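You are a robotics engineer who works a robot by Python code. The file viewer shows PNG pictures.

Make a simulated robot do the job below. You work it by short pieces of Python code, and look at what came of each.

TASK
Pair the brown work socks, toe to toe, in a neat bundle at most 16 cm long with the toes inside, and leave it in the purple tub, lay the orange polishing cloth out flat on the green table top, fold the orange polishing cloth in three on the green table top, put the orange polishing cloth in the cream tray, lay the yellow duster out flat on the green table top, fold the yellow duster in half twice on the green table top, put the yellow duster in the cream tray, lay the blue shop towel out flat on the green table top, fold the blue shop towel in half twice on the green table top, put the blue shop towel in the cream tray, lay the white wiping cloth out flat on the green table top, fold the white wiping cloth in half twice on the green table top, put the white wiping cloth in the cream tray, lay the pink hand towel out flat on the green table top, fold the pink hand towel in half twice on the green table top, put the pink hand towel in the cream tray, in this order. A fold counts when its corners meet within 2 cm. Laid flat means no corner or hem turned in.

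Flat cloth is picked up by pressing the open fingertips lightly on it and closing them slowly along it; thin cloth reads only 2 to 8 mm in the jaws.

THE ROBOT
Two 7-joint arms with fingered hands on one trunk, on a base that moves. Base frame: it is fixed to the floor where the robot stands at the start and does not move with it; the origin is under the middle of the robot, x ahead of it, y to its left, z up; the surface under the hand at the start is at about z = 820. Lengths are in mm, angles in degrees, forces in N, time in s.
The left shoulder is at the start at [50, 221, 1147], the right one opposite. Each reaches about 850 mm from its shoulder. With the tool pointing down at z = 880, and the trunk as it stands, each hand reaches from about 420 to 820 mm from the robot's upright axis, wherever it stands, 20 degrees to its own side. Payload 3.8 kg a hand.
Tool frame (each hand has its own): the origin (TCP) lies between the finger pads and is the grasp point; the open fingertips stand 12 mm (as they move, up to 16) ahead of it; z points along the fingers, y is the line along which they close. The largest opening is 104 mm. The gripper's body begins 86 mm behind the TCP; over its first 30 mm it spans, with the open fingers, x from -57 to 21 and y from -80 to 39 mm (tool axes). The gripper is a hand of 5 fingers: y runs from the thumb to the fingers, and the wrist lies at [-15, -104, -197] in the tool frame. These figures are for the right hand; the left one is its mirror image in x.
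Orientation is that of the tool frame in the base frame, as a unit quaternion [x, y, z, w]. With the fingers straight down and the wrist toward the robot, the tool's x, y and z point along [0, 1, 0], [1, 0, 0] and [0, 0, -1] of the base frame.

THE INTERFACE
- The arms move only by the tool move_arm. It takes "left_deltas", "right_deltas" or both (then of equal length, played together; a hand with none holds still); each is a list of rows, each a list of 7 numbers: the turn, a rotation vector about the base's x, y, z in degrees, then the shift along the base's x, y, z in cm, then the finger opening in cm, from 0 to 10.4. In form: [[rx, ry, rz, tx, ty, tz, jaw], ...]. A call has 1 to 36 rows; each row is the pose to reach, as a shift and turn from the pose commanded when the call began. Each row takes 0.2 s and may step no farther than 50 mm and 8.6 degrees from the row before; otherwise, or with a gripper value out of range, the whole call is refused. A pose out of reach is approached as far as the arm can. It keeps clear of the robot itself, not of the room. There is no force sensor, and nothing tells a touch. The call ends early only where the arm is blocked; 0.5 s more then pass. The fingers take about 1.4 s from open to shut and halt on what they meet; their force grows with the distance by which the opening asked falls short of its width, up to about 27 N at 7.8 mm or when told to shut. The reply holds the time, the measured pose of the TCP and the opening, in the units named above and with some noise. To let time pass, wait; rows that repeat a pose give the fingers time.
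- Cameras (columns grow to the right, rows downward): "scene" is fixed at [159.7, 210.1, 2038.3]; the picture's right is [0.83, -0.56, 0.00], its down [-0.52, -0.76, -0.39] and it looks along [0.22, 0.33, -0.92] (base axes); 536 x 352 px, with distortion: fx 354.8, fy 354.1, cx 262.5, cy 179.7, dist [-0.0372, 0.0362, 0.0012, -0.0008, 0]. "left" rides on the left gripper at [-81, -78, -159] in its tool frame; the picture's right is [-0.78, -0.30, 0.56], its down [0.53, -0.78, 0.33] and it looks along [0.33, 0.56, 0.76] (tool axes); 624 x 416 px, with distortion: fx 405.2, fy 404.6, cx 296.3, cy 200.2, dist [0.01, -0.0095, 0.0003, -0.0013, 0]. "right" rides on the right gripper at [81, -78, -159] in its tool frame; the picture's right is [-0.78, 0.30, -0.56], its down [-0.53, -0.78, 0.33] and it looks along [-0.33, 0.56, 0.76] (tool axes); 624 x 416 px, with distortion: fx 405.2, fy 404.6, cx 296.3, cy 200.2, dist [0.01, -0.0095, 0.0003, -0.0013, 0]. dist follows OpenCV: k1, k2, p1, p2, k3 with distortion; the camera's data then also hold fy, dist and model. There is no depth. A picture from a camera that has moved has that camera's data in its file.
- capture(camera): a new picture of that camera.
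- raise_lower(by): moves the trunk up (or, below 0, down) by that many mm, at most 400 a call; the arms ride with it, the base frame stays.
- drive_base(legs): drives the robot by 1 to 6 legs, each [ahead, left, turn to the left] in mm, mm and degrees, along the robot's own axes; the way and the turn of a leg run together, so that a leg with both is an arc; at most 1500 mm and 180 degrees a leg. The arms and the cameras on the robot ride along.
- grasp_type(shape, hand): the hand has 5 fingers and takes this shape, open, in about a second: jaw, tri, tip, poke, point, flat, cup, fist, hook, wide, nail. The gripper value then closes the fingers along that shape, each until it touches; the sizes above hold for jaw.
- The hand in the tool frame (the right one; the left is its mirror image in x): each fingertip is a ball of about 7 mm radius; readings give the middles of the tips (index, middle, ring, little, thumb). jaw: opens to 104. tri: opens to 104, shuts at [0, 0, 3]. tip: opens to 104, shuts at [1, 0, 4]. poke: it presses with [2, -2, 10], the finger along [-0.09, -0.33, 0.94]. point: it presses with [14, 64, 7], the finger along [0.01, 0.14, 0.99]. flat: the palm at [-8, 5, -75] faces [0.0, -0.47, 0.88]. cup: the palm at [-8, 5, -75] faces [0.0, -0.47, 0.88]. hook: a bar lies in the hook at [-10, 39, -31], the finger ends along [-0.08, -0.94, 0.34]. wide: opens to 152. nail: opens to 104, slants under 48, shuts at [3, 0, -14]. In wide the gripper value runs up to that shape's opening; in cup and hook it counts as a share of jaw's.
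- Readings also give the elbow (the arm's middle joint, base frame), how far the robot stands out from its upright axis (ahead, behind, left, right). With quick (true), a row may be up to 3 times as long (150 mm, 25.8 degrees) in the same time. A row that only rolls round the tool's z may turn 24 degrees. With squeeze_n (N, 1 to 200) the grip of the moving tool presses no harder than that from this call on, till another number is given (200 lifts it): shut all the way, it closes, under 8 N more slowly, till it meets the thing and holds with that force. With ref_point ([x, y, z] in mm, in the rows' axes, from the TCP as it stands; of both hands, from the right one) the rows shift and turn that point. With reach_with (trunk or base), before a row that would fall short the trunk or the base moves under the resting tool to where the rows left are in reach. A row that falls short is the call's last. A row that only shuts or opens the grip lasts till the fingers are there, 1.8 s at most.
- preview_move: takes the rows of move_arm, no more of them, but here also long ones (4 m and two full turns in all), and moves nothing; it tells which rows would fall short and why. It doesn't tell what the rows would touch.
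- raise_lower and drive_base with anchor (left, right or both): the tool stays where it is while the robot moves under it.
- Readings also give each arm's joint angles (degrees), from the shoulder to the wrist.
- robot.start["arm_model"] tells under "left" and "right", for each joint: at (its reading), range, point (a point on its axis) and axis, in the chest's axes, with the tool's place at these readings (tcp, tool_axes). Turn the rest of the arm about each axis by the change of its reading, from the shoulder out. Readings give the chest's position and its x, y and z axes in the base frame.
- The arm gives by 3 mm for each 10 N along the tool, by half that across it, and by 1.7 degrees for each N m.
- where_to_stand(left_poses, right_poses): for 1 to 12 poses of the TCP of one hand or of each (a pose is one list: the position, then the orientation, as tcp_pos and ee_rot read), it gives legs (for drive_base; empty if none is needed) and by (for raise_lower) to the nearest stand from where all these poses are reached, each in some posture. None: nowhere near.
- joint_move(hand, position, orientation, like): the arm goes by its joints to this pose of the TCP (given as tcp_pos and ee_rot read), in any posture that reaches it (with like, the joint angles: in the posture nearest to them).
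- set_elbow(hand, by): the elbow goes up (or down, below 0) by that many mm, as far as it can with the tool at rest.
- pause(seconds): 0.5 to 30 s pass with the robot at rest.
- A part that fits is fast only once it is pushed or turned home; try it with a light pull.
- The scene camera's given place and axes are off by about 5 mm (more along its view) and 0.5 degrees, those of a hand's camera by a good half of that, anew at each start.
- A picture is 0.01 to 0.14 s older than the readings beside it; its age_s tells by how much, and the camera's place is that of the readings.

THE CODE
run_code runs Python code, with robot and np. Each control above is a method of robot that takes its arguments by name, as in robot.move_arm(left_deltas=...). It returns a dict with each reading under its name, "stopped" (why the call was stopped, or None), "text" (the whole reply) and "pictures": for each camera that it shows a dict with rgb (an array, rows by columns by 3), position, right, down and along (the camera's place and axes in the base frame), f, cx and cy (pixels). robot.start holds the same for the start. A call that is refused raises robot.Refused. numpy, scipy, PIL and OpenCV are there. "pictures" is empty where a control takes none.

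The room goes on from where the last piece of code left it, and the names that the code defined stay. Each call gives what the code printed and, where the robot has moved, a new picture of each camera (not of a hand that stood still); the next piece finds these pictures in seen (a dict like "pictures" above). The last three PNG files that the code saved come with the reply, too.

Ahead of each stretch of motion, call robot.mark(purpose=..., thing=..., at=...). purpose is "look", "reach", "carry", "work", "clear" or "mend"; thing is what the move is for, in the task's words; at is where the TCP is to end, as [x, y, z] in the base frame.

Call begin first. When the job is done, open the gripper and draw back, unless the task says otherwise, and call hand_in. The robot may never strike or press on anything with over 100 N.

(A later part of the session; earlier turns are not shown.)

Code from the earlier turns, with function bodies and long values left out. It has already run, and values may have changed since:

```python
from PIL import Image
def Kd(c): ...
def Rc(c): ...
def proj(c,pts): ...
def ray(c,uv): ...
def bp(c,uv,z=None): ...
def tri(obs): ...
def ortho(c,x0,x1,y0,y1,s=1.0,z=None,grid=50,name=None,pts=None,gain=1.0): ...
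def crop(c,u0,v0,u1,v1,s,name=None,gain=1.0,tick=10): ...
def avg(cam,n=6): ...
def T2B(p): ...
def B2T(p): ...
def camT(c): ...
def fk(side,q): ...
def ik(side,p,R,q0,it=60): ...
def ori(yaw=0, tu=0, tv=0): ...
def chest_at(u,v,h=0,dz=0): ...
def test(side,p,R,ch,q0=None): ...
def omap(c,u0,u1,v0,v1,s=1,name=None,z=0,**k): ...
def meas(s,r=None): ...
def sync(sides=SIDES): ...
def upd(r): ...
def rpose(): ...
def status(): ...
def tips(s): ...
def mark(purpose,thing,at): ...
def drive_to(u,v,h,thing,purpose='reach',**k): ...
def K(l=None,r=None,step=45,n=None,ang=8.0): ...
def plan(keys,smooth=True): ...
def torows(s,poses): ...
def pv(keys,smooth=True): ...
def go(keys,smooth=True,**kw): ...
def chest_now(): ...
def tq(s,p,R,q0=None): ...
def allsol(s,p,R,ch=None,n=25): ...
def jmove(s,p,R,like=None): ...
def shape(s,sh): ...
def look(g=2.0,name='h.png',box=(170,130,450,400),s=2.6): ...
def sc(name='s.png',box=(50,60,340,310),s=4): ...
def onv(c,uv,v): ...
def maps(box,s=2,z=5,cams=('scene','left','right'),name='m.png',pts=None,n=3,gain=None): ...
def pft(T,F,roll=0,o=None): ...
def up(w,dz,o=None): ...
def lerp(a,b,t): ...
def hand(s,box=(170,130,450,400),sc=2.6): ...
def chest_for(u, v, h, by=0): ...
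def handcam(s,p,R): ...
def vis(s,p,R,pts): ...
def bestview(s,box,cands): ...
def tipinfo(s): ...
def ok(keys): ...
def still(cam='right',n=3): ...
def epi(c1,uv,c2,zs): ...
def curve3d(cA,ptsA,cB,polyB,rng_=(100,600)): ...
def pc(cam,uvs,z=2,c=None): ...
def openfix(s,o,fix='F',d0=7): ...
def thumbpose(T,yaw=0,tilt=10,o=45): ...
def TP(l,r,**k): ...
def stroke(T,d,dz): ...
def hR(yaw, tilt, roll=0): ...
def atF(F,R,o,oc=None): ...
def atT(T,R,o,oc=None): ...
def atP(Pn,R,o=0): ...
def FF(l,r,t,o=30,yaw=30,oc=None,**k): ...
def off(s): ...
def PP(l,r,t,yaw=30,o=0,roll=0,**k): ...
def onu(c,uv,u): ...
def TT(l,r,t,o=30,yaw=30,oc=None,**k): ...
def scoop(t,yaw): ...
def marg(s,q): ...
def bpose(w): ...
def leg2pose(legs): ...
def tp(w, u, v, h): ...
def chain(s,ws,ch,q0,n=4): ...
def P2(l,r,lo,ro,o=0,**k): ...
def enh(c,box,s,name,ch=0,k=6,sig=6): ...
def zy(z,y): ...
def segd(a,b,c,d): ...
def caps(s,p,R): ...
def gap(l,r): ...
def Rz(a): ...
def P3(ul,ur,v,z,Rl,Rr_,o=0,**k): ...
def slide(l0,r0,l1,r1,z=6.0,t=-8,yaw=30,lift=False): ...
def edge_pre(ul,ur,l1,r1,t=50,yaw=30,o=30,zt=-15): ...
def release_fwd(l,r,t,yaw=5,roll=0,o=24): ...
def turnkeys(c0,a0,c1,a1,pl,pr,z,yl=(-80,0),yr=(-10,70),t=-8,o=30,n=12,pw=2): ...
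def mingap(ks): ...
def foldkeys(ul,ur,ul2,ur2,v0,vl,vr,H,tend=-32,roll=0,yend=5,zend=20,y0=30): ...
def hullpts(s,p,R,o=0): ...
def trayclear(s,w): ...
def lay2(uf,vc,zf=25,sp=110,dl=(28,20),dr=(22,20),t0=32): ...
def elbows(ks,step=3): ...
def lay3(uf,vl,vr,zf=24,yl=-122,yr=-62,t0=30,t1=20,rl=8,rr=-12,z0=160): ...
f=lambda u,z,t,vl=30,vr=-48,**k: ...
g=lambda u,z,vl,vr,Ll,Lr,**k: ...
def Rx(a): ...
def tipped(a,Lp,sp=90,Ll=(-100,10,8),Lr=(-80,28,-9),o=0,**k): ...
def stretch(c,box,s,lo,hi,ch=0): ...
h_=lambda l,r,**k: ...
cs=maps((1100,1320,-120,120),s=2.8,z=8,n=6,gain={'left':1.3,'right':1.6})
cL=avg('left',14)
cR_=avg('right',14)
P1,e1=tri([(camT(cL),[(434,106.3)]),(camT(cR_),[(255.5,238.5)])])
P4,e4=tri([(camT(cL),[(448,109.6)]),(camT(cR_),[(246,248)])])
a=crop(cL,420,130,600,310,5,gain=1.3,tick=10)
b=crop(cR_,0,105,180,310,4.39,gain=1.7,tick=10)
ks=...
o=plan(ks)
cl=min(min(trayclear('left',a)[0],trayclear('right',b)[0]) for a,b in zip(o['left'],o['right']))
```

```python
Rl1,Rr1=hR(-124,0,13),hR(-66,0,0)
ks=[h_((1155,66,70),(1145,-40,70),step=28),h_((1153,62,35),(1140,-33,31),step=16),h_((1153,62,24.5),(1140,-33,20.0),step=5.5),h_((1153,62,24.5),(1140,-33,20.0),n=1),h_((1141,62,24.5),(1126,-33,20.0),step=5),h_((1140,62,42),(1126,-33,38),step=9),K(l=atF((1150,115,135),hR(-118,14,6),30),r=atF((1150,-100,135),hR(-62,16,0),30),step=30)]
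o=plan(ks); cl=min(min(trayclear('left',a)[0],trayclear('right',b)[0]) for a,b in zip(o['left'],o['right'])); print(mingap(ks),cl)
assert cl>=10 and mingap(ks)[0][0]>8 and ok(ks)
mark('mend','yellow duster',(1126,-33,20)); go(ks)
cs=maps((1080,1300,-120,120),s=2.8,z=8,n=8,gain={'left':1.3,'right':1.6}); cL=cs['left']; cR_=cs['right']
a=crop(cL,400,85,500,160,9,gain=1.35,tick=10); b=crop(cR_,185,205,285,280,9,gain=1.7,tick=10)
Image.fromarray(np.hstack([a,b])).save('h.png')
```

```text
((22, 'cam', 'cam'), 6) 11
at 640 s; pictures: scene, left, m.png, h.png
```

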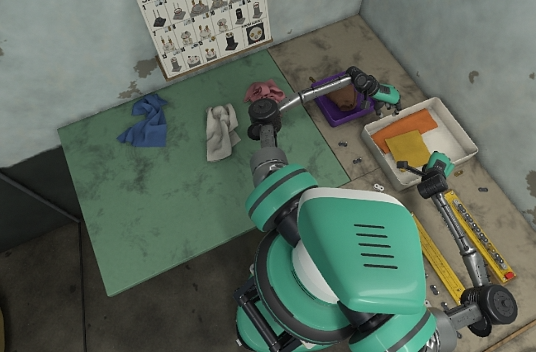

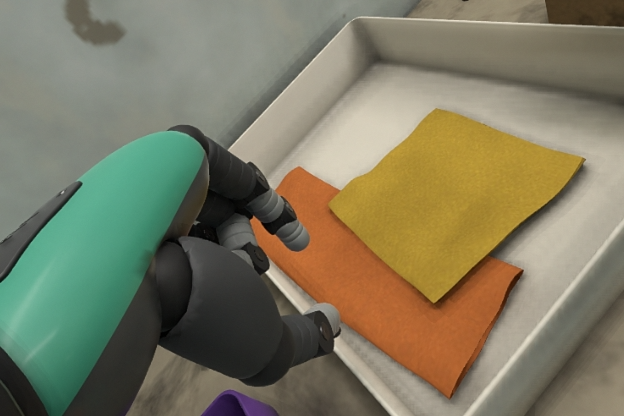

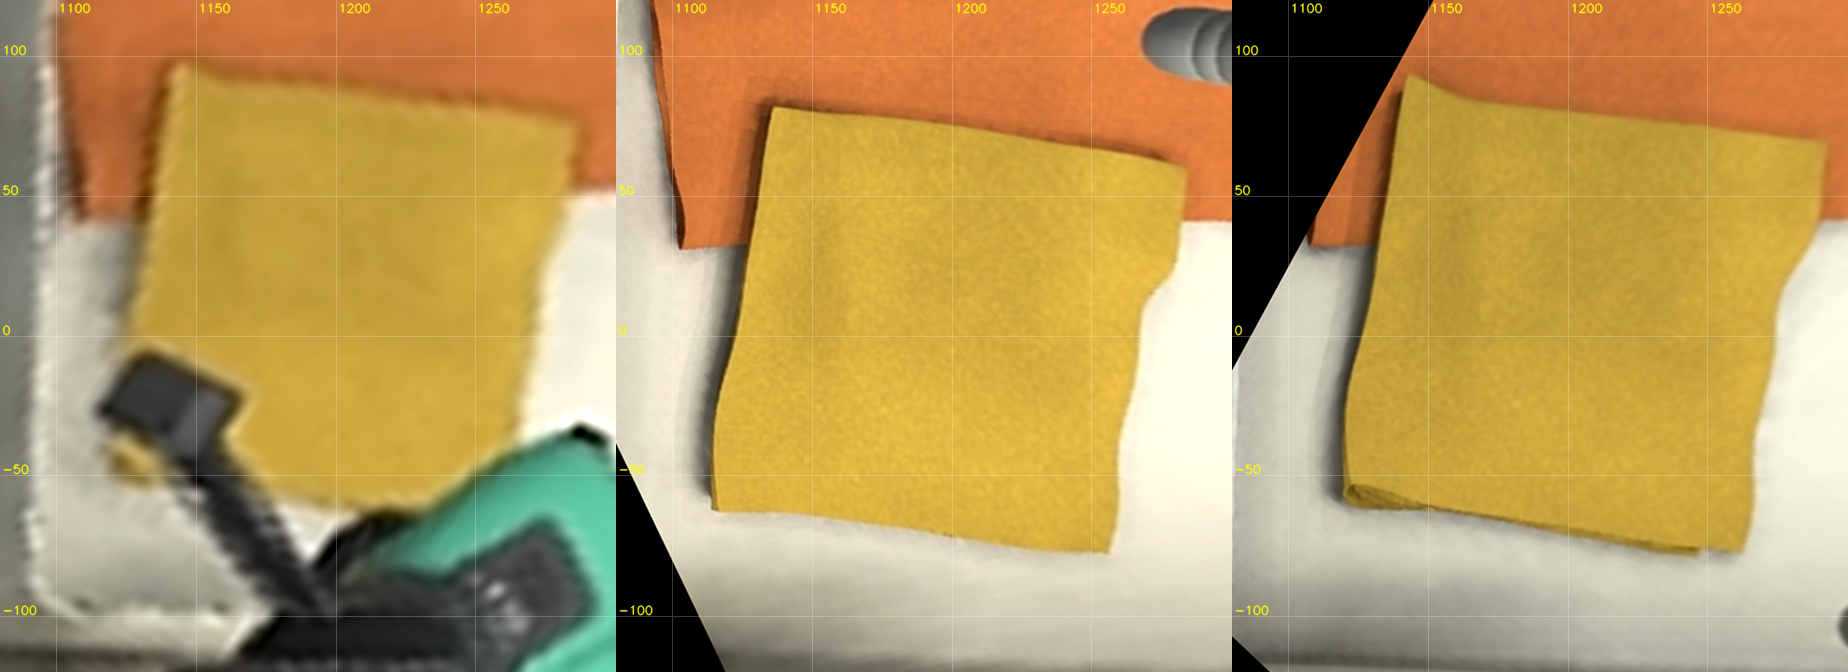

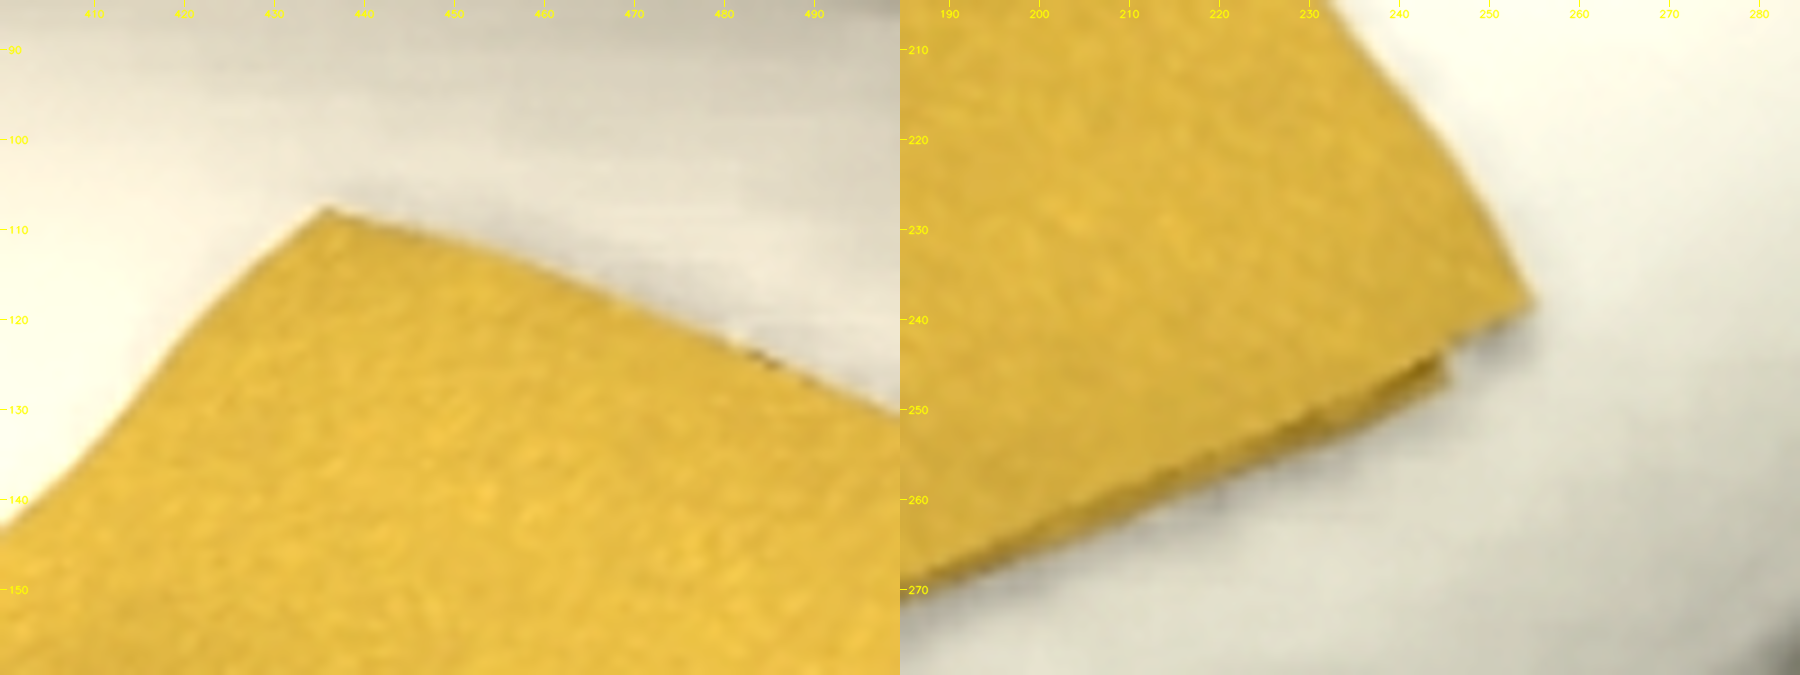

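```python
cS=avg('scene',16)
crop(cS,105,80,185,160,12,'s.png',gain=1.8,tick=10)
omap(cS,150,480,400,740,3,'m.png',z=10,gain=1.8)
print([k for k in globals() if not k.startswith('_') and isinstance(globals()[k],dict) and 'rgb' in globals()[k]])
```

```text
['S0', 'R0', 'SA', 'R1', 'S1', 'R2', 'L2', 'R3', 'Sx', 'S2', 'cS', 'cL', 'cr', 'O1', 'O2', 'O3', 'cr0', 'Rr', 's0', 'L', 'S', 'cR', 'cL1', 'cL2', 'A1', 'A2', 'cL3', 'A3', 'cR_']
at 640 s; pictures: s.png, m.png
```

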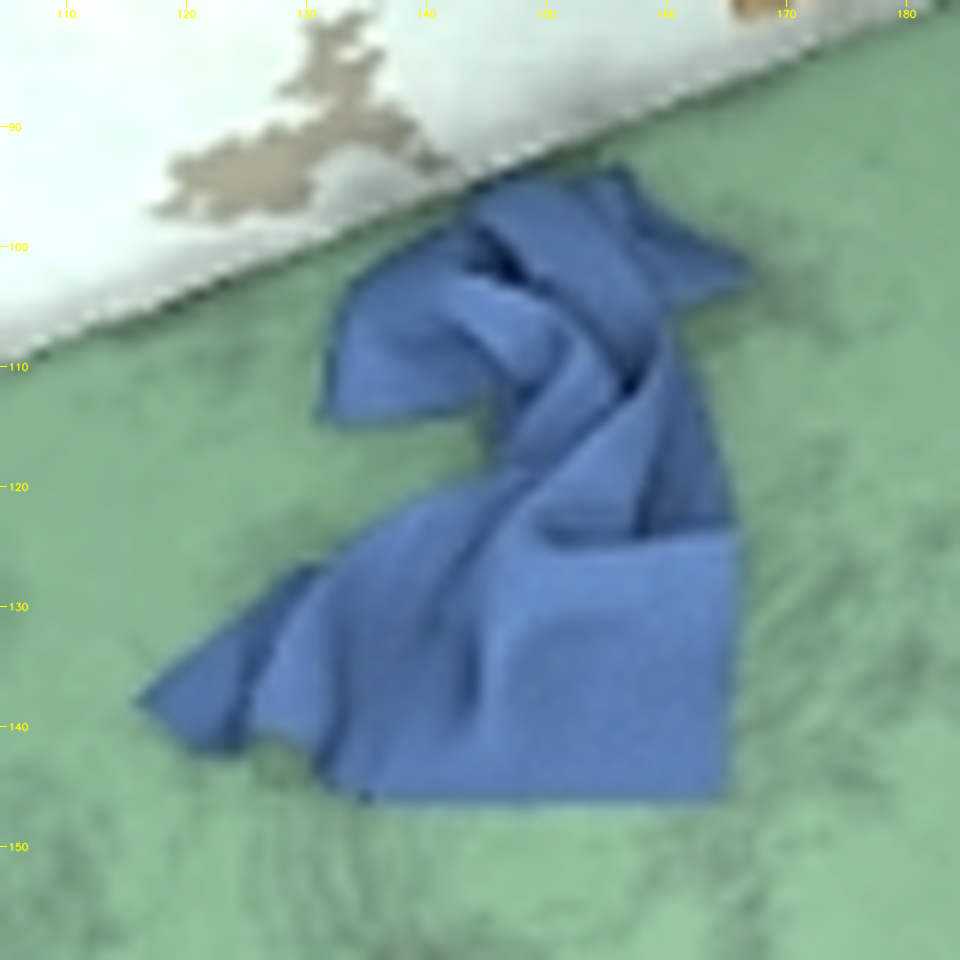

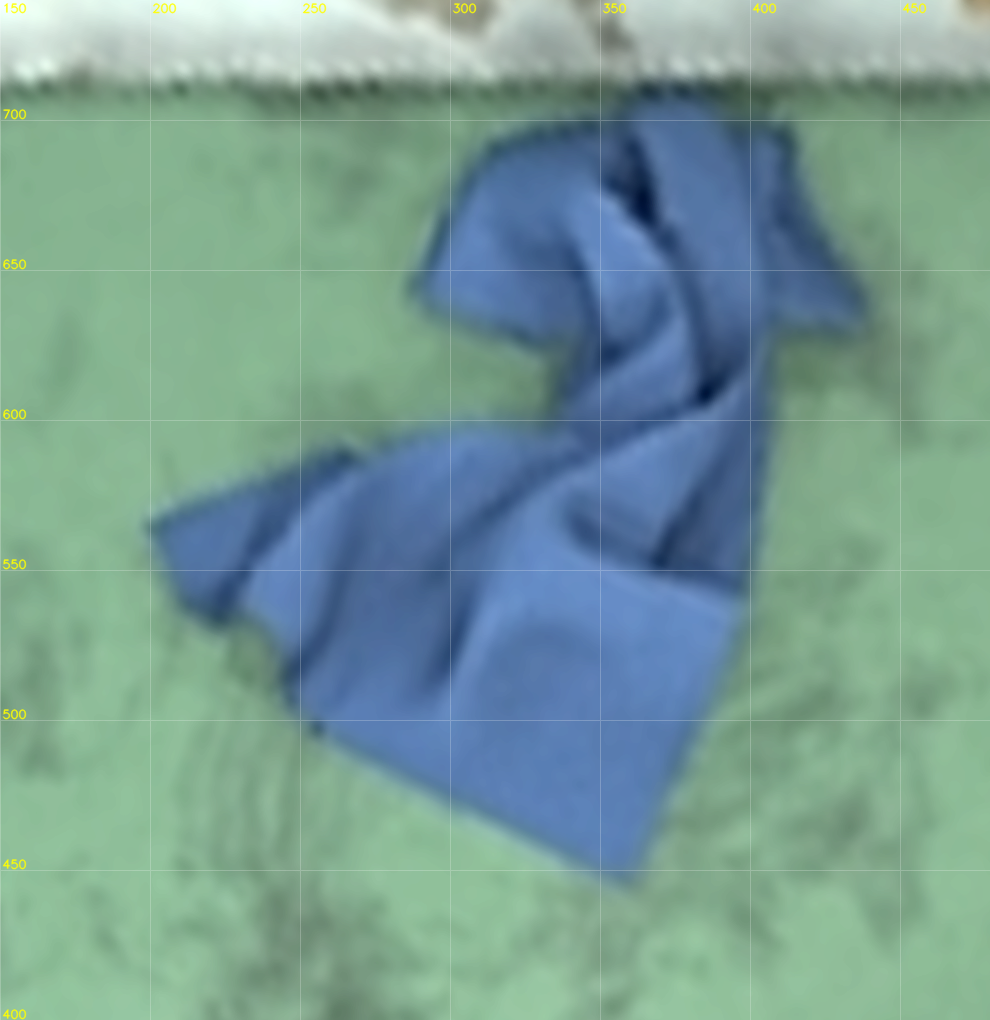

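```python
print(B2T(np.array([0,0,820.])).round(1), rpose())
print(robot.start['text'][:1500])
for by in (-20,-65,-110):
  for (bu,bv) in [(300,-306),(270,-306)]:
    ch=chest_for(bu,bv,0,by)
    for t in (-8,20,35,45):
        l=atT((222,556,6),hR(-15,t),30) if t>0 else atF((222,556,6),hR(-15,t),30)
        r=atT((348,468,6),hR(15,t),30) if t>0 else atF((348,468,6),hR(15,t),30)
        A=test('left',*l[:2],ch); B=test('right',*r[:2],ch)
        print(by,bu,t,A[1],A[3],B[1],B[3],ch[0].round())
```

```text
[ 278.6 -542.     0. ] [ 591.10564966 -260.40699096  -79.65      ]
t: 0.0
left_tcp_pos: [316.2, 474.1, 1046.7]
left_ee_rot: [0.707, 0.707, -0.001, 0.0]
left_opening: 103.7
left_shape: jaw
left_fingertips: [[-5.8, 57.8, 3.7], [10.4, 58.6, 3.6], [27.8, 59.8, 0.0], [43.5, 57.2, -19.4], [0.1, -59.2, 2.4]]
left_joint angles: [-3.7, 48.3, 63.3, 127.8, 72.3, -110.4, -0.7]
left_elbow: [30.5, 458.2, 970.2]
right_tcp_pos: [535.6, 20.2, 1134.3]
right_ee_rot: [0.708, 0.707, 0.0, 0.001]
right_opening: 103.3
right_shape: jaw
right_fingertips: [[6.0, 58.5, 3.1], [-10.7, 59.3, 3.1], [-27.8, 58.8, 0.5], [-43.8, 56.3, -18.8], [0.3, -59.1, 1.5]]
right_joint angles: [107.3, 17.5, -70.1, 90.6, -116.7, 100.0, -113.9]
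right_elbow: [332.5, -283.5, 1204.2]
trunk travel left (down, up): [-225.0, 231.0]
robot x, y, heading: [0.2, -1.9, -0.0]
stands out: [611.0, 361.0, 536.0, 353.0]
chest position: [10.8, 0.5, 1152.5]
chest axes: [[0.99, 0.0, -0.141], [0.0, 1.0, -0.0001], [0.141, 0.0001, 0.99]]
-20 300 -8 266.2 [157.  28. 258.] 70.7 [457.  33. 264.] [ 300. -290.  312.]
-20 300 20 224.9 [-15.  24. 261.] 0.0 [525.  33. 228.] [ 300. -290.  312.]
-20 300 35 499.6 [-60.  -3. 381.] 0.0 [563.   9. 175.] [ 300. -290.  312.]
-20 300 45 165.9 [174.   8. 205.] 0.0 [541. -24. 121.] [ 300. -290.  312.]
-20 270 -8 1538.0 [ -97. -500.  256.] 62.0 [530.  36. 256.] [ 270. -290.  312.]
-20 270 20 265.3 [142.   9. 205.] 0.0 [521.  31. 230.] [ 270. -290.  312.]
-20 270 35 509.5 [186.   4. 252.] 0.0 [556.   6. 180.] [ 270. -290.  312.]
-20 270 45 131.9 [146.   7. 204.] 0.0 [535. -25. 123.] [ 270. -290.  312.]
-65 300 -8 292.0 [135.  47. 303.] 11.2 [443.  45. 243.] [ 300. -277.  267.]
-65 300 20 162.5 [ 90.  49. 201.] 0.0 [563.  46. 197.] [ 300. -277.  267.]
-65 300 35 31.3 [125.  43. 188.] 0.0 [593.  23. 144.] [ 300. -277.  267.]
-65 300 45 26.9 [126.  42. 186.] 0.0 [580.  -5.  90.] [ 300. -277.  267.]
-65 270 -8 1233.5 [-185. -304.   94.] 2.4 [452.  52. 240.] [ 270. -277.  267.]
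-65 270 20 210.9 [ 98.  51. 270.] 0.0 [555.  42. 200.] [ 270. -277.  267.]
-65 270 35 21.1 [105.  42. 192.] 0.0 [585.  18. 150.] [ 270. -277.  267.]
-65 270 45 33.2 [108.  41. 191.] 0.0 [574.  -9.  94.] [ 270. -277.  267.]
-110 300 -8 362.9 [215.  25. 143.] 0.0 [496.  67. 211.] [ 300. -264.  222.]
-110 300 20 416.2 [ 97.  55. 297.] 0.0 [585.  58. 169.] [ 300. -264.  222.]
-110 300 35 0.0 [105.  60. 149.] 0.0 [613.  37. 117.] [ 300. -264.  222.]
-110 300 45 0.0 [ 83.  46. 100.] 0.0 [607.  13.  64.] [ 300. -264.  222.]
-110 270 -8 552.5 [-90.  28. 265.] 0.0 [499.  68. 210.] [ 270. -264.  222.]
-110 270 20 407.2 [186.  34. 225.] 0.0 [576.  53. 172.] [ 270. -264.  222.]
-110 270 35 2.4 [102.  60. 170.] 0.0 [605.  30. 124.] [ 270. -264.  222.]
-110 270 45 0.0 [ 75.  48. 109.] 0.0 [600.   8.  71.] [ 270. -264.  222.]
at 640 s; pictures: none, as the robot has not moved
```

```python
print(tips('left')[:,2].min(),tips('right')[:,2].min())
r=drive_to(310,-306,0,'blue shop towel'); print(r['stopped']); status()
cS=avg('scene',10)
a=crop(robot.start['pictures']['scene'],330,130,536,352,4.4,gain=1.3,tick=20); b=crop(cS,330,130,536,352,4.4,gain=1.3,tick=20)
Image.fromarray(np.hstack([a,b])).save('s.png')
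```

```text
126.1738622738623 123.2629142886277
None
t 643.8 robot uvh [ 306.9 -303.7   -0.1] chest [ 304. -300.  359.] pitch 6.4 out [652.0, 389.0, 533.0, 384.0]
left [ 26.4 304.1 133.3] err [0. 0. 0.] 0.0 open 32.0 tip q [ 61.  60. -50.  83. 101. -51. -30.] elb [-158. -116.  275.]
right [258.2 262.4 132.4] err [0. 0. 0.] 0.0 open 29.6 tip q [ 78.  26. -80. 102.  28. -67.  64.] elb [627.  -0. 274.]
at 644 s; pictures: scene, right, left, s.png
```

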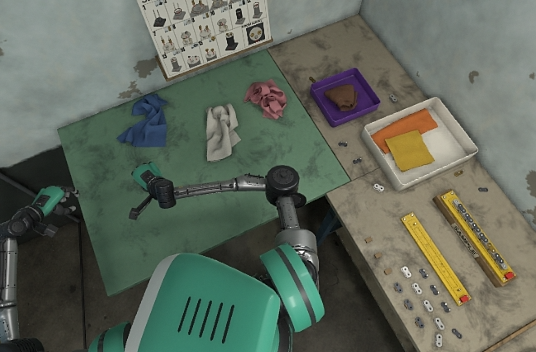

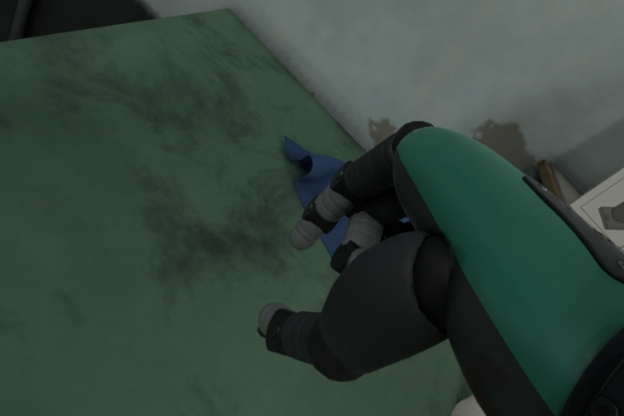

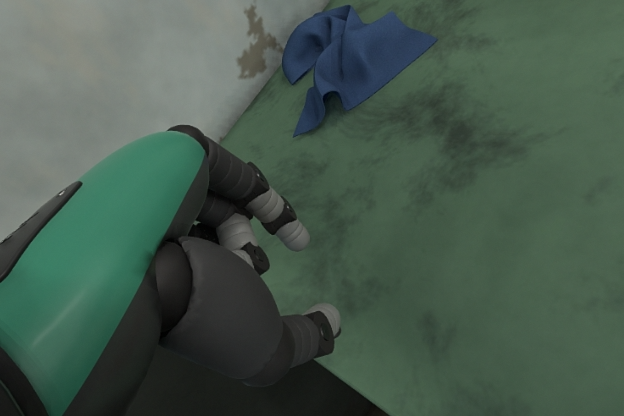

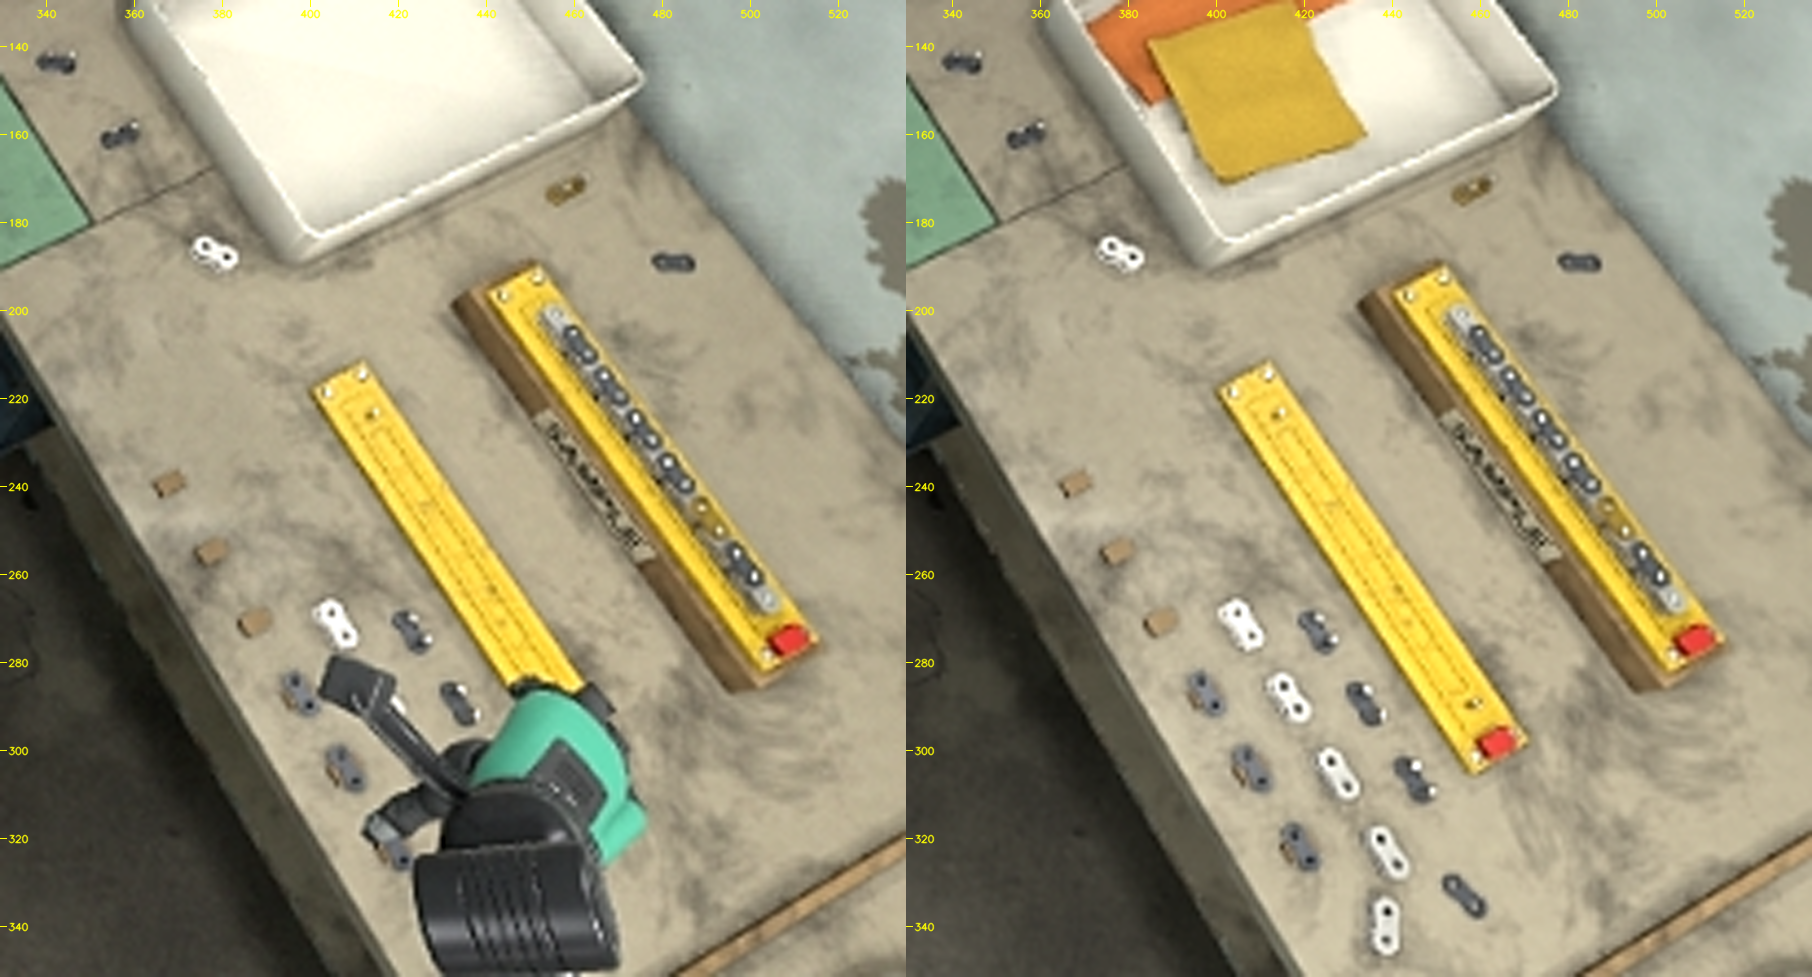

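```python
ims=[crop(globals()[k],380,250,480,352,3,gain=1.3,tick=0) for k in ['SA','S1','S2','Sx']]+[crop(cS,380,250,480,352,3,gain=1.3,tick=0)]
Image.fromarray(np.hstack(ims)).save('s.png')
cL=avg('left',8); cR_=avg('right',8)
a=crop(cL,265,0,455,150,6,gain=2.2,tick=20); b=crop(cR_,265,120,365,270,6,gain=2.8,tick=20)
Image.fromarray(np.hstack([a,b])).save('h.png')
print(pc('left',[(437.5,39.5),(294,137),(346,110),(324,121),(316,129)],z=1,c=cL), pc('right',[(286,137),(293,181),(301,176),(288,158)],z=1,c=cR_))
```

```text
[[355.5 444.4]
 [194.8 563.2]
 [243.6 508.5]
 [224.3 531.4]
 [211.  535.4]] [[197.9 571.4]
 [241.2 512.8]
 [244.5 532.4]
 [218.4 540. ]]
at 644 s; pictures: s.png, h.png
```

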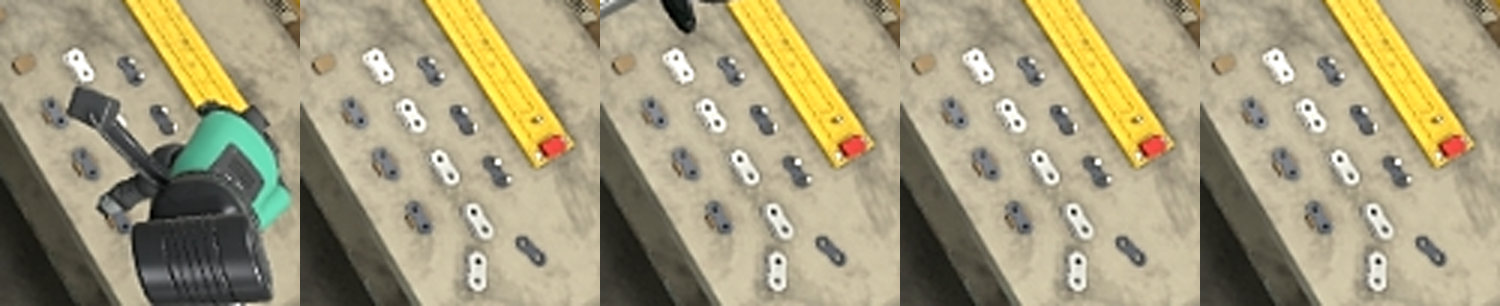

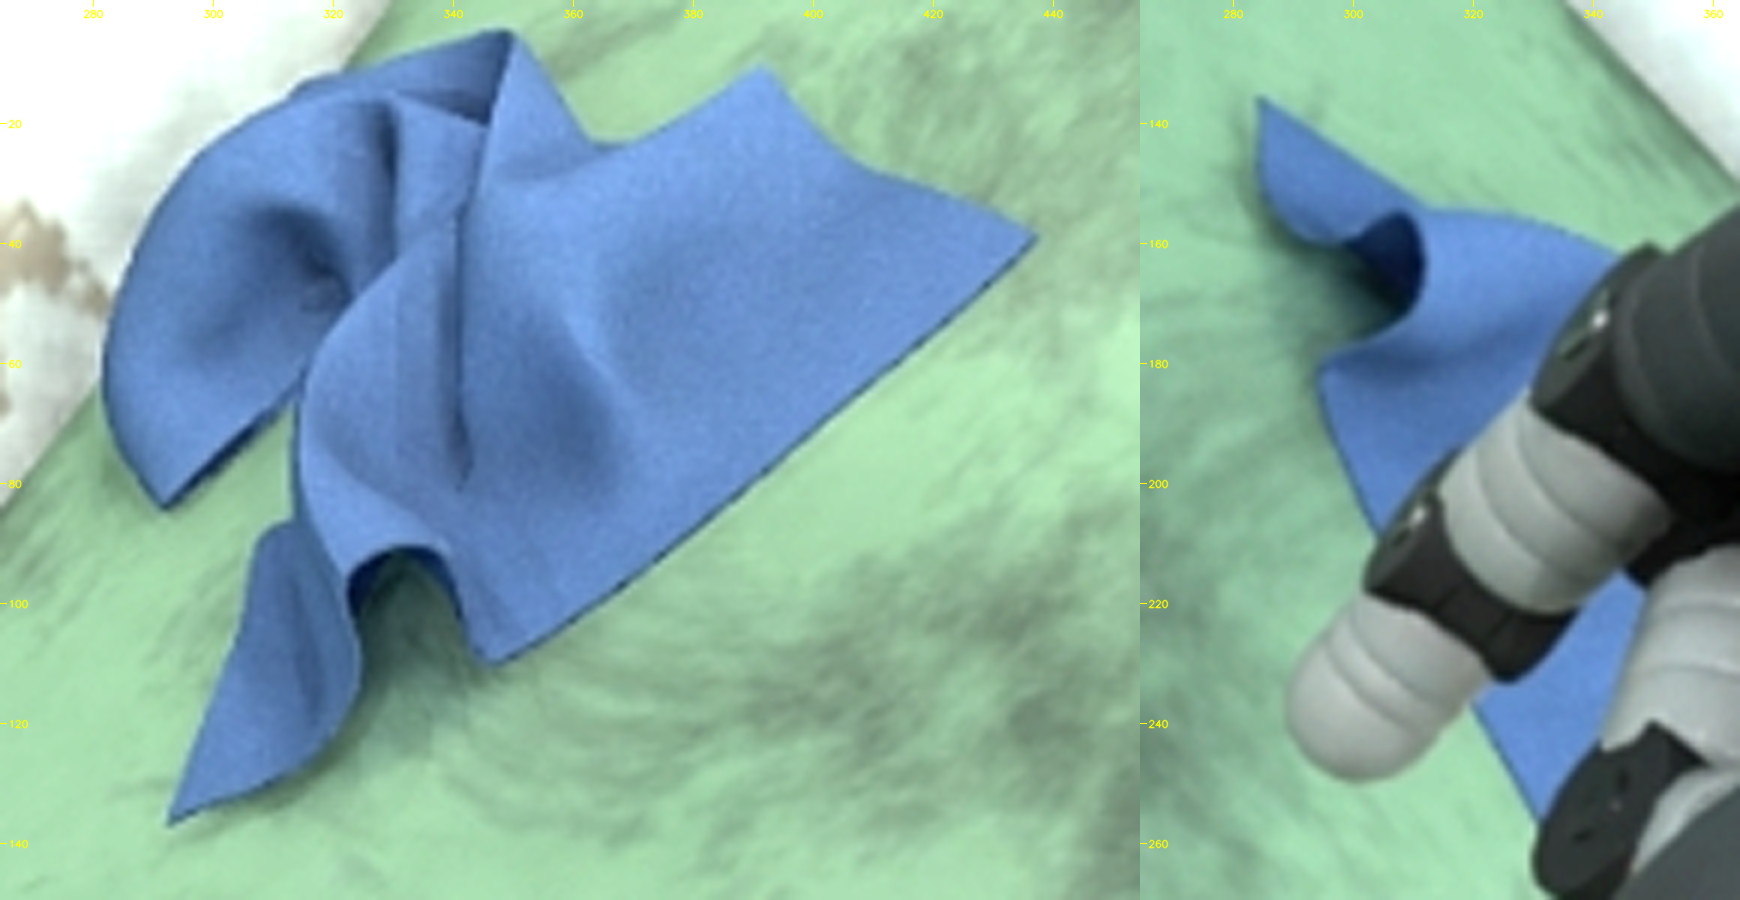

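```python
for by in (-75,-90,-105):
    ch=chest_for(307,-304,0,by)
    for t in (35,42):
      for yl in (-12,-22):
        l=atT((218,557,6),hR(yl,t),30); r=atT((347,472,6),hR(25,t-8),30)
        A=test('left',*l[:2],ch); B=test('right',*r[:2],ch)
        print(by,t,yl,A[0],A[1],A[3],B[1],B[3],gap(l,r)[0], round(min(p[2]-rr for p,rr in zip(*hullpts('left',*l)))))
```

```text
-75 35 -12 [ 89.  -2. -80.  11.  69.  -7.   9.] 8.9 [123.  52. 189.] 0.0 [593.  51. 210.] (36, 'cam', 'cam') -1
-75 35 -22 [ 95. -11. -23.   3. 114. -19. -96.] 162.0 [152.  53. 240.] 0.0 [593.  51. 210.] (54, 'cam', 'cam') -1
-75 42 -12 [ 85.  -2. -61.  11.  59.   0.  -2.] 2.2 [122.  50. 178.] 0.0 [610.  43. 194.] (43, 'cam', 'cam') -1
-75 42 -22 [ 76.   1. -33.  25.  94. -12. -65.] 39.2 [ 98.  40. 143.] 0.0 [610.  43. 194.] (64, 'cam', 'cam') -1
-90 35 -12 [ 88.  -4. -38.  11.  42. -12.  -7.] 2.5 [124.  57. 181.] 0.0 [602.  53. 198.] (36, 'cam', 'cam') -1
-90 35 -22 [ 89.  -4. -48.   5. 107. -18. -64.] 41.3 [127.  57. 180.] 0.0 [602.  53. 198.] (54, 'cam', 'cam') -1
-90 42 -12 [ 79.  -0. -29.  26.  21.  -9.   5.] 0.0 [103.  47. 135.] 0.0 [618.  46. 184.] (43, 'cam', 'cam') -1
-90 42 -22 [ 87.  -3. -15.   8.  95. -16. -83.] 5.1 [111.  58. 177.] 0.0 [618.  46. 184.] (64, 'cam', 'cam') -1
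-105 35 -12 [ 84.  -1. -31.  24.  26. -19.   3.] 0.0 [106.  58. 143.] 0.0 [609.  56. 186.] (36, 'cam', 'cam') -1
-105 35 -22 [ 89.   1. -47.  16.  84. -18. -41.] 10.7 [102.  63. 161.] 0.0 [609.  56. 186.] (54, 'cam', 'cam') -1
-105 42 -12 [ 77.   1. -29.  34.  16. -14.  10.] 0.0 [ 93.  47. 108.] 0.0 [625.  49. 174.] (43, 'cam', 'cam') -1
-105 42 -22 [ 82.   1. -27.  23.  78. -16. -54.] 0.0 [ 92.  56. 133.] 0.0 [625.  49. 174.] (64, 'cam', 'cam') -1
at 644 s; pictures: none, as the robot has not moved
```

```python
mark('reach','blue shop towel',(347,472,6))
r=upd(robot.raise_lower(by=-125,anchor='both')); sync(); print(r['stopped']); status()
Rl1,Rr1=hR(-12,42),hR(25,32)
T2=lambda l,r,Rl=None,Rr=None,o=30,**k:K(l=atT(l,Rl1 if Rl is None else Rl,o),r=atT(r,Rr1 if Rr is None else Rr,o),**k)
ks=[T2((205,520,75),(352,445,70),step=38),T2((217,555,28),(347,471,26),step=20)]
print(mingap(ks),elbows(ks),ok(ks))
```

```text
None
t 646.4 robot uvh [ 306.9 -303.8   -0.1] chest [ 304. -253.  226.] pitch 16.1 out [651.0, 389.0, 554.0, 379.0]
left [ 26.1 302.  135.6] err [0. 0. 0.] 0.0 open 32.0 tip q [ 79.  68. -43.  95. 101. -65. -16.] elb [-178.  -85.  176.]
right [257.  260.4 135.1] err [0. 0. 0.] 0.0 open 29.6 tip q [ 96.  24. -67. 111.  41. -86.  60.] elb [623.  60. 178.]
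((40, 'cam', 'cam'), 11) {'left': [163, 145, 125, 111, 116], 'right': [201, 178, 154, 134, 119]} True
at 646 s; pictures: scene
```

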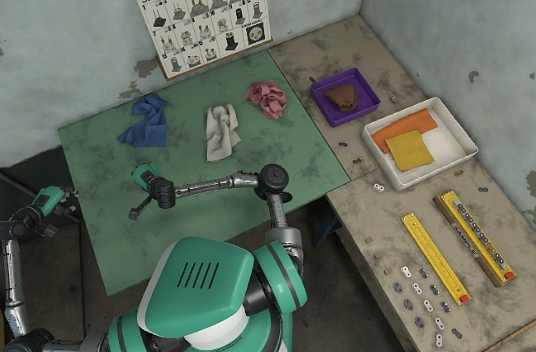

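```python
go(ks); status(); cs=maps((170,420,410,620),s=2.5,z=2,n=3,gain={'left':2.4,'right':2.8,'scene':1.8},pts=[(218,557),(347,472)]); tipinfo('left'); tipinfo('right')
```

```text
t 649.5 robot uvh [ 306.9 -303.8   -0.1] chest [ 304. -253.  225.] pitch 16.2 out [899.0, 389.0, 337.0, 395.0]
left [219.5 569.1  43.9] err [-0.5  0.  -1. ] 0.2 open 32.1 tip q [ 81.  12. -50.  47.  12. -21.  37.] elb [ 48.  58. 108.]
right [340.3 487.2  37.5] err [ 0.6  0.7 -2.6] 0.3 open 29.6 tip q [ 86.  24. -68.  69.  40. -30.  30.] elb [624.  46. 127.]
left open 32.1 err [-0.5  0.  -1. ] tool [[0.6, 22.2, 3.7], [-0.1, -23.2, 3.1]] F,T [[222.8, 587.8, 56.0], [216.5, 554.2, 26.1]]
right open 29.6 err [ 0.6  0.7 -2.6] tool [[0.3, 22.0, 3.8], [0.1, -23.0, 3.0]] F,T [[331.3, 505.9, 45.8], [347.9, 470.9, 22.9]]
at 649 s; pictures: scene, right, left, m.png
```

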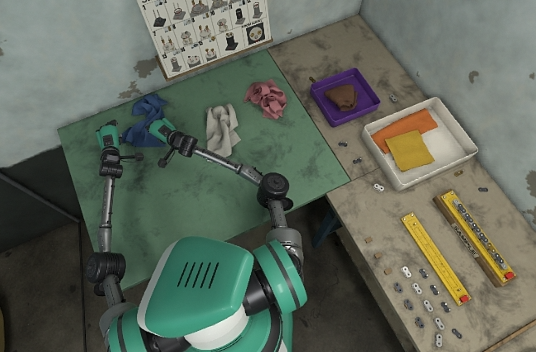

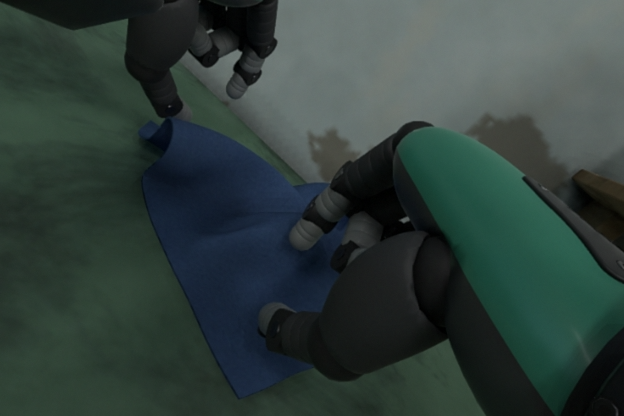

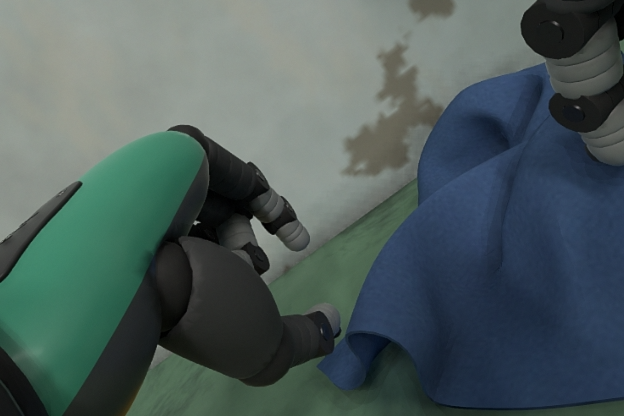

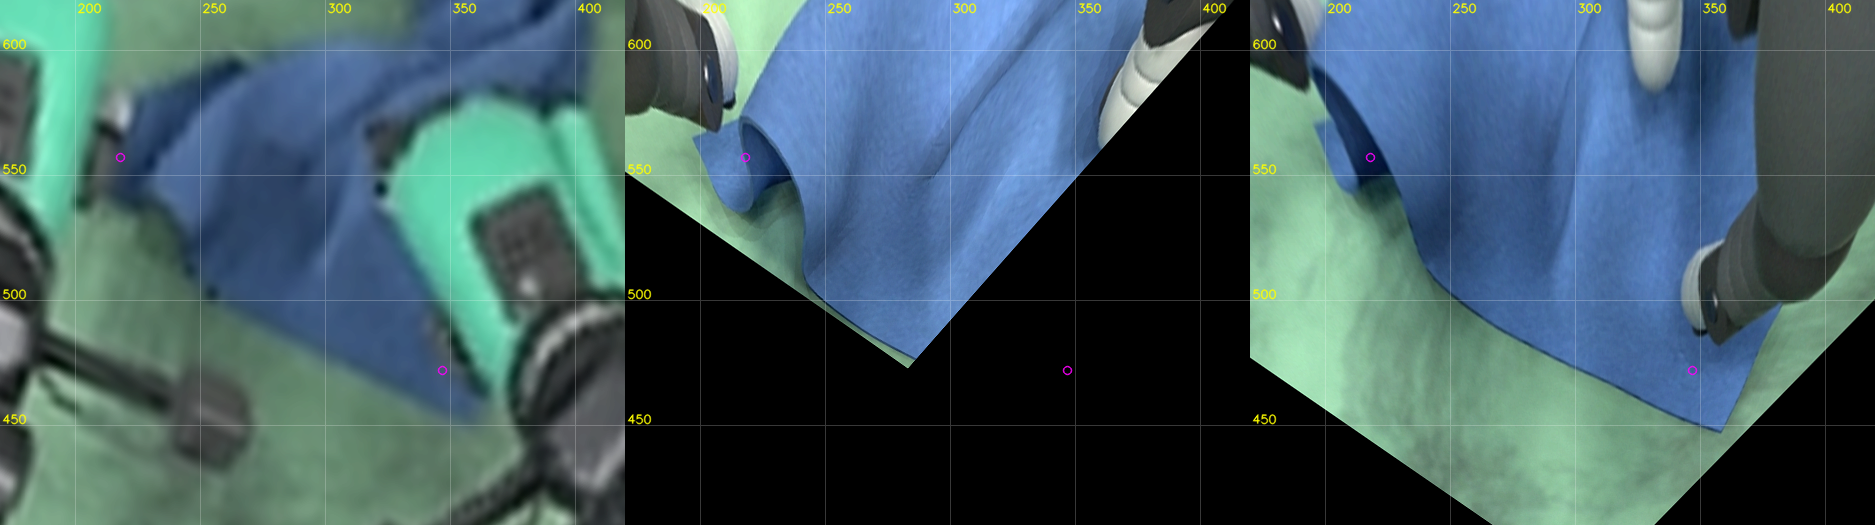

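```python
zp=6.5
ks=[T2((220,557,14),(348,474,15),step=8),T2((221,557,zp+.5),(348,474,zp+1.5),step=4.5),T2((221,557,zp+.5),(348,474,zp+1.5),n=1),
    T2((208,500,zp),(368,440,zp+1),hR(-16,36),hR(26,29),step=16),T2((205,380,zp),(395,362,zp+.5),hR(-24,27),hR(28,23),step=26),T2((205,240,zp),(410,240,zp),hR(-28,16),hR(28,16),step=24)]
print(mingap(ks),elbows(ks)); assert ok(ks)
mark('work','blue shop towel',(410,240,zp)); go(ks[:3]); tipinfo('left'); tipinfo('right')
```

```text
((38, 'cam', 'cam'), 1) {'left': [112, 111, 110, 99, 97, 101, 111, 116], 'right': [121, 112, 109, 102, 100, 101, 108, 114]}
left open 31.4 err [ 0.3 -1.9  1. ] tool [[0.6, 22.2, 3.7], [0.0, -20.2, 2.1]] F,T [[227.6, 587.9, 37.0], [221.5, 555.8, 9.8]]
right open 29.4 err [ 0.9 -1.1  1.9] tool [[0.3, 22.0, 3.8], [-0.8, -21.2, 3.2]] F,T [[332.6, 507.1, 32.4], [349.4, 474.0, 10.1]]
at 651 s; pictures: scene, right, left
```

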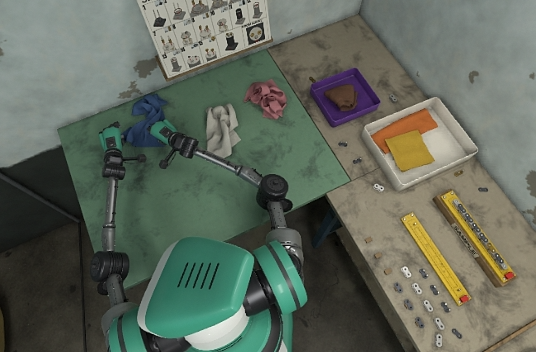

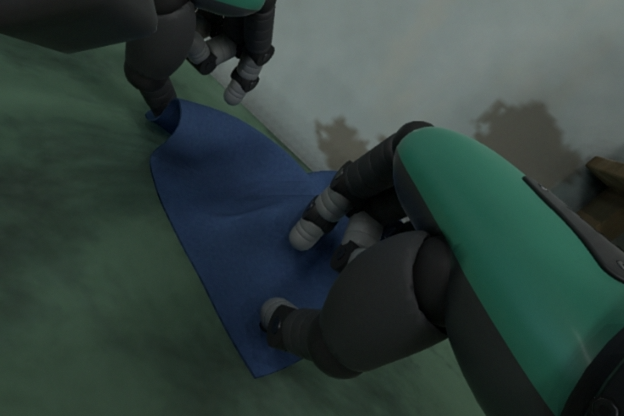

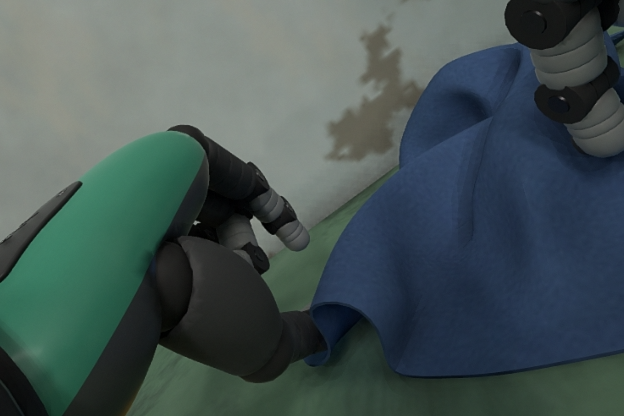

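```python
go(ks[3:]); tipinfo('left'); tipinfo('right')
cs=maps((150,470,190,540),s=1.9,z=2,n=3,gain={'left':2.2,'right':2.4,'scene':1.8},pts=[tips('left')[4,:2],tips('right')[4,:2]])
```

```text
left open 36.2 err [-0.1  0.3  3.8] tool [[0.6, 22.2, 3.7], [-0.1, -25.3, 2.1]] F,T [[224.4, 278.3, 21.8], [203.4, 237.3, 10.1]]
right open 33.3 err [0.7 0.6 4.7] tool [[0.3, 22.0, 3.8], [0.2, -24.0, 2.6]] F,T [[390.5, 278.1, 22.5], [411.4, 238.8, 11.0]]
at 655 s; pictures: scene, right, left, m.png
```

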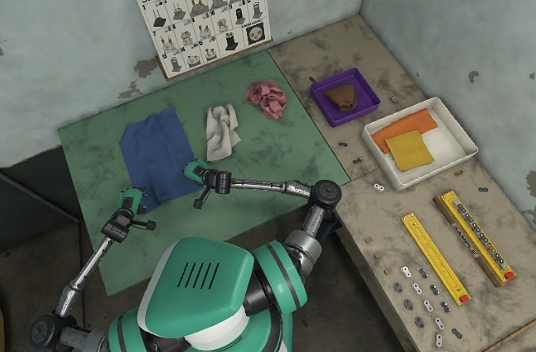

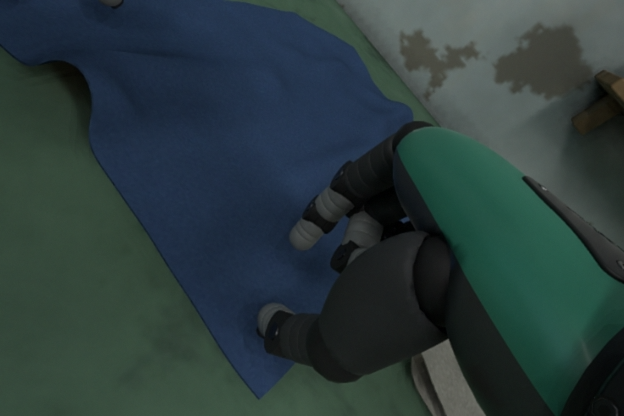

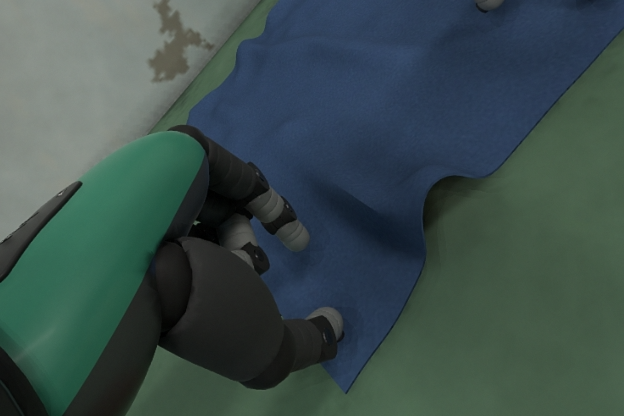

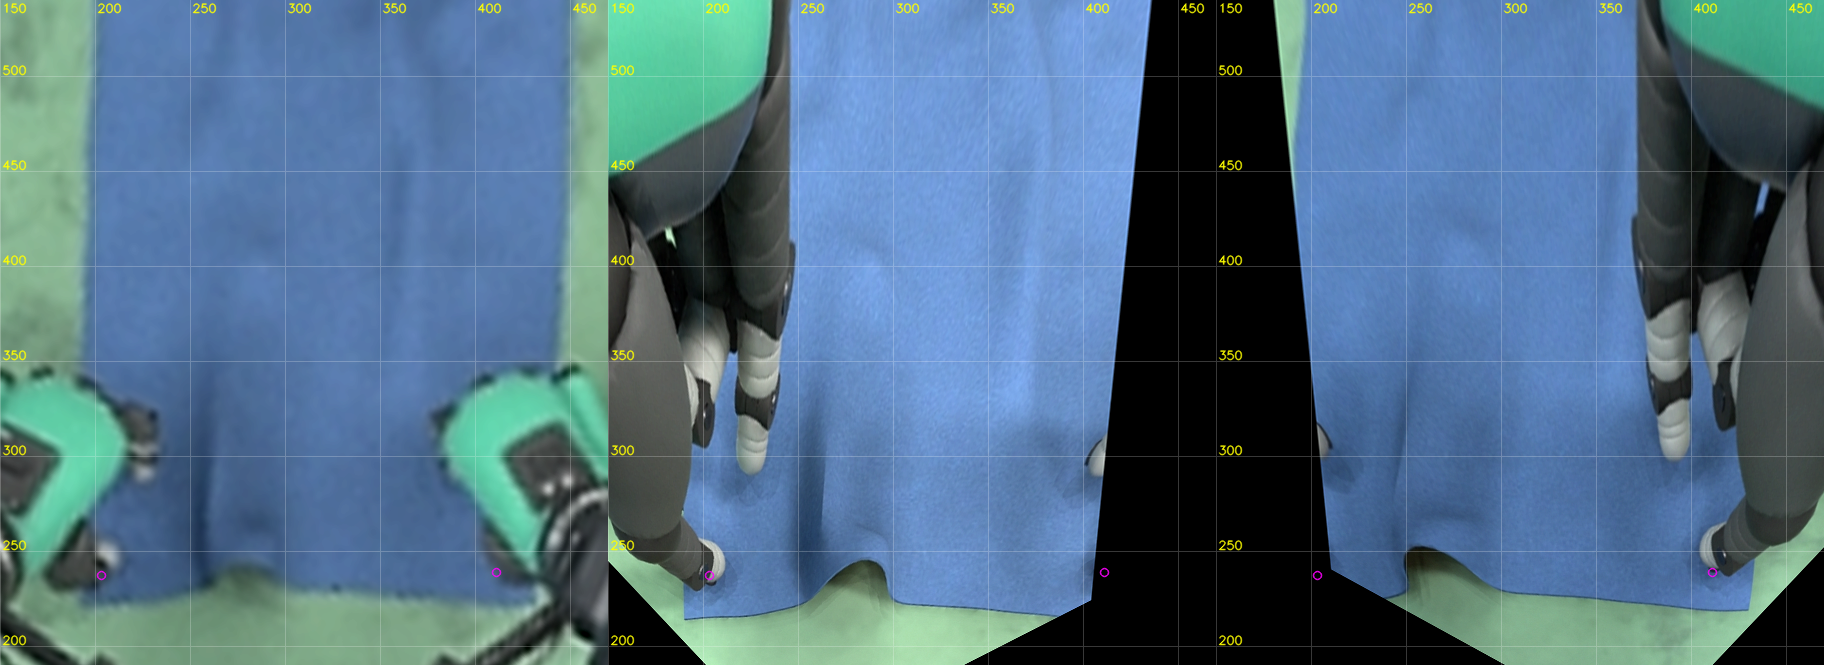

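```python
cS=avg('scene',12); omap(cS,140,520,190,700,2,'m.png',z=2,gain=1.8)
cL=avg('left',5); cR_=avg('right',5)
a=crop(cL,160,0,360,150,4.5,gain=2.6,tick=20); b=crop(cR_,240,0,440,150,4.5,gain=3,tick=20)
Image.fromarray(np.hstack([a,b])).save('h.png')
```

```text
at 655 s; pictures: m.png, h.png
```

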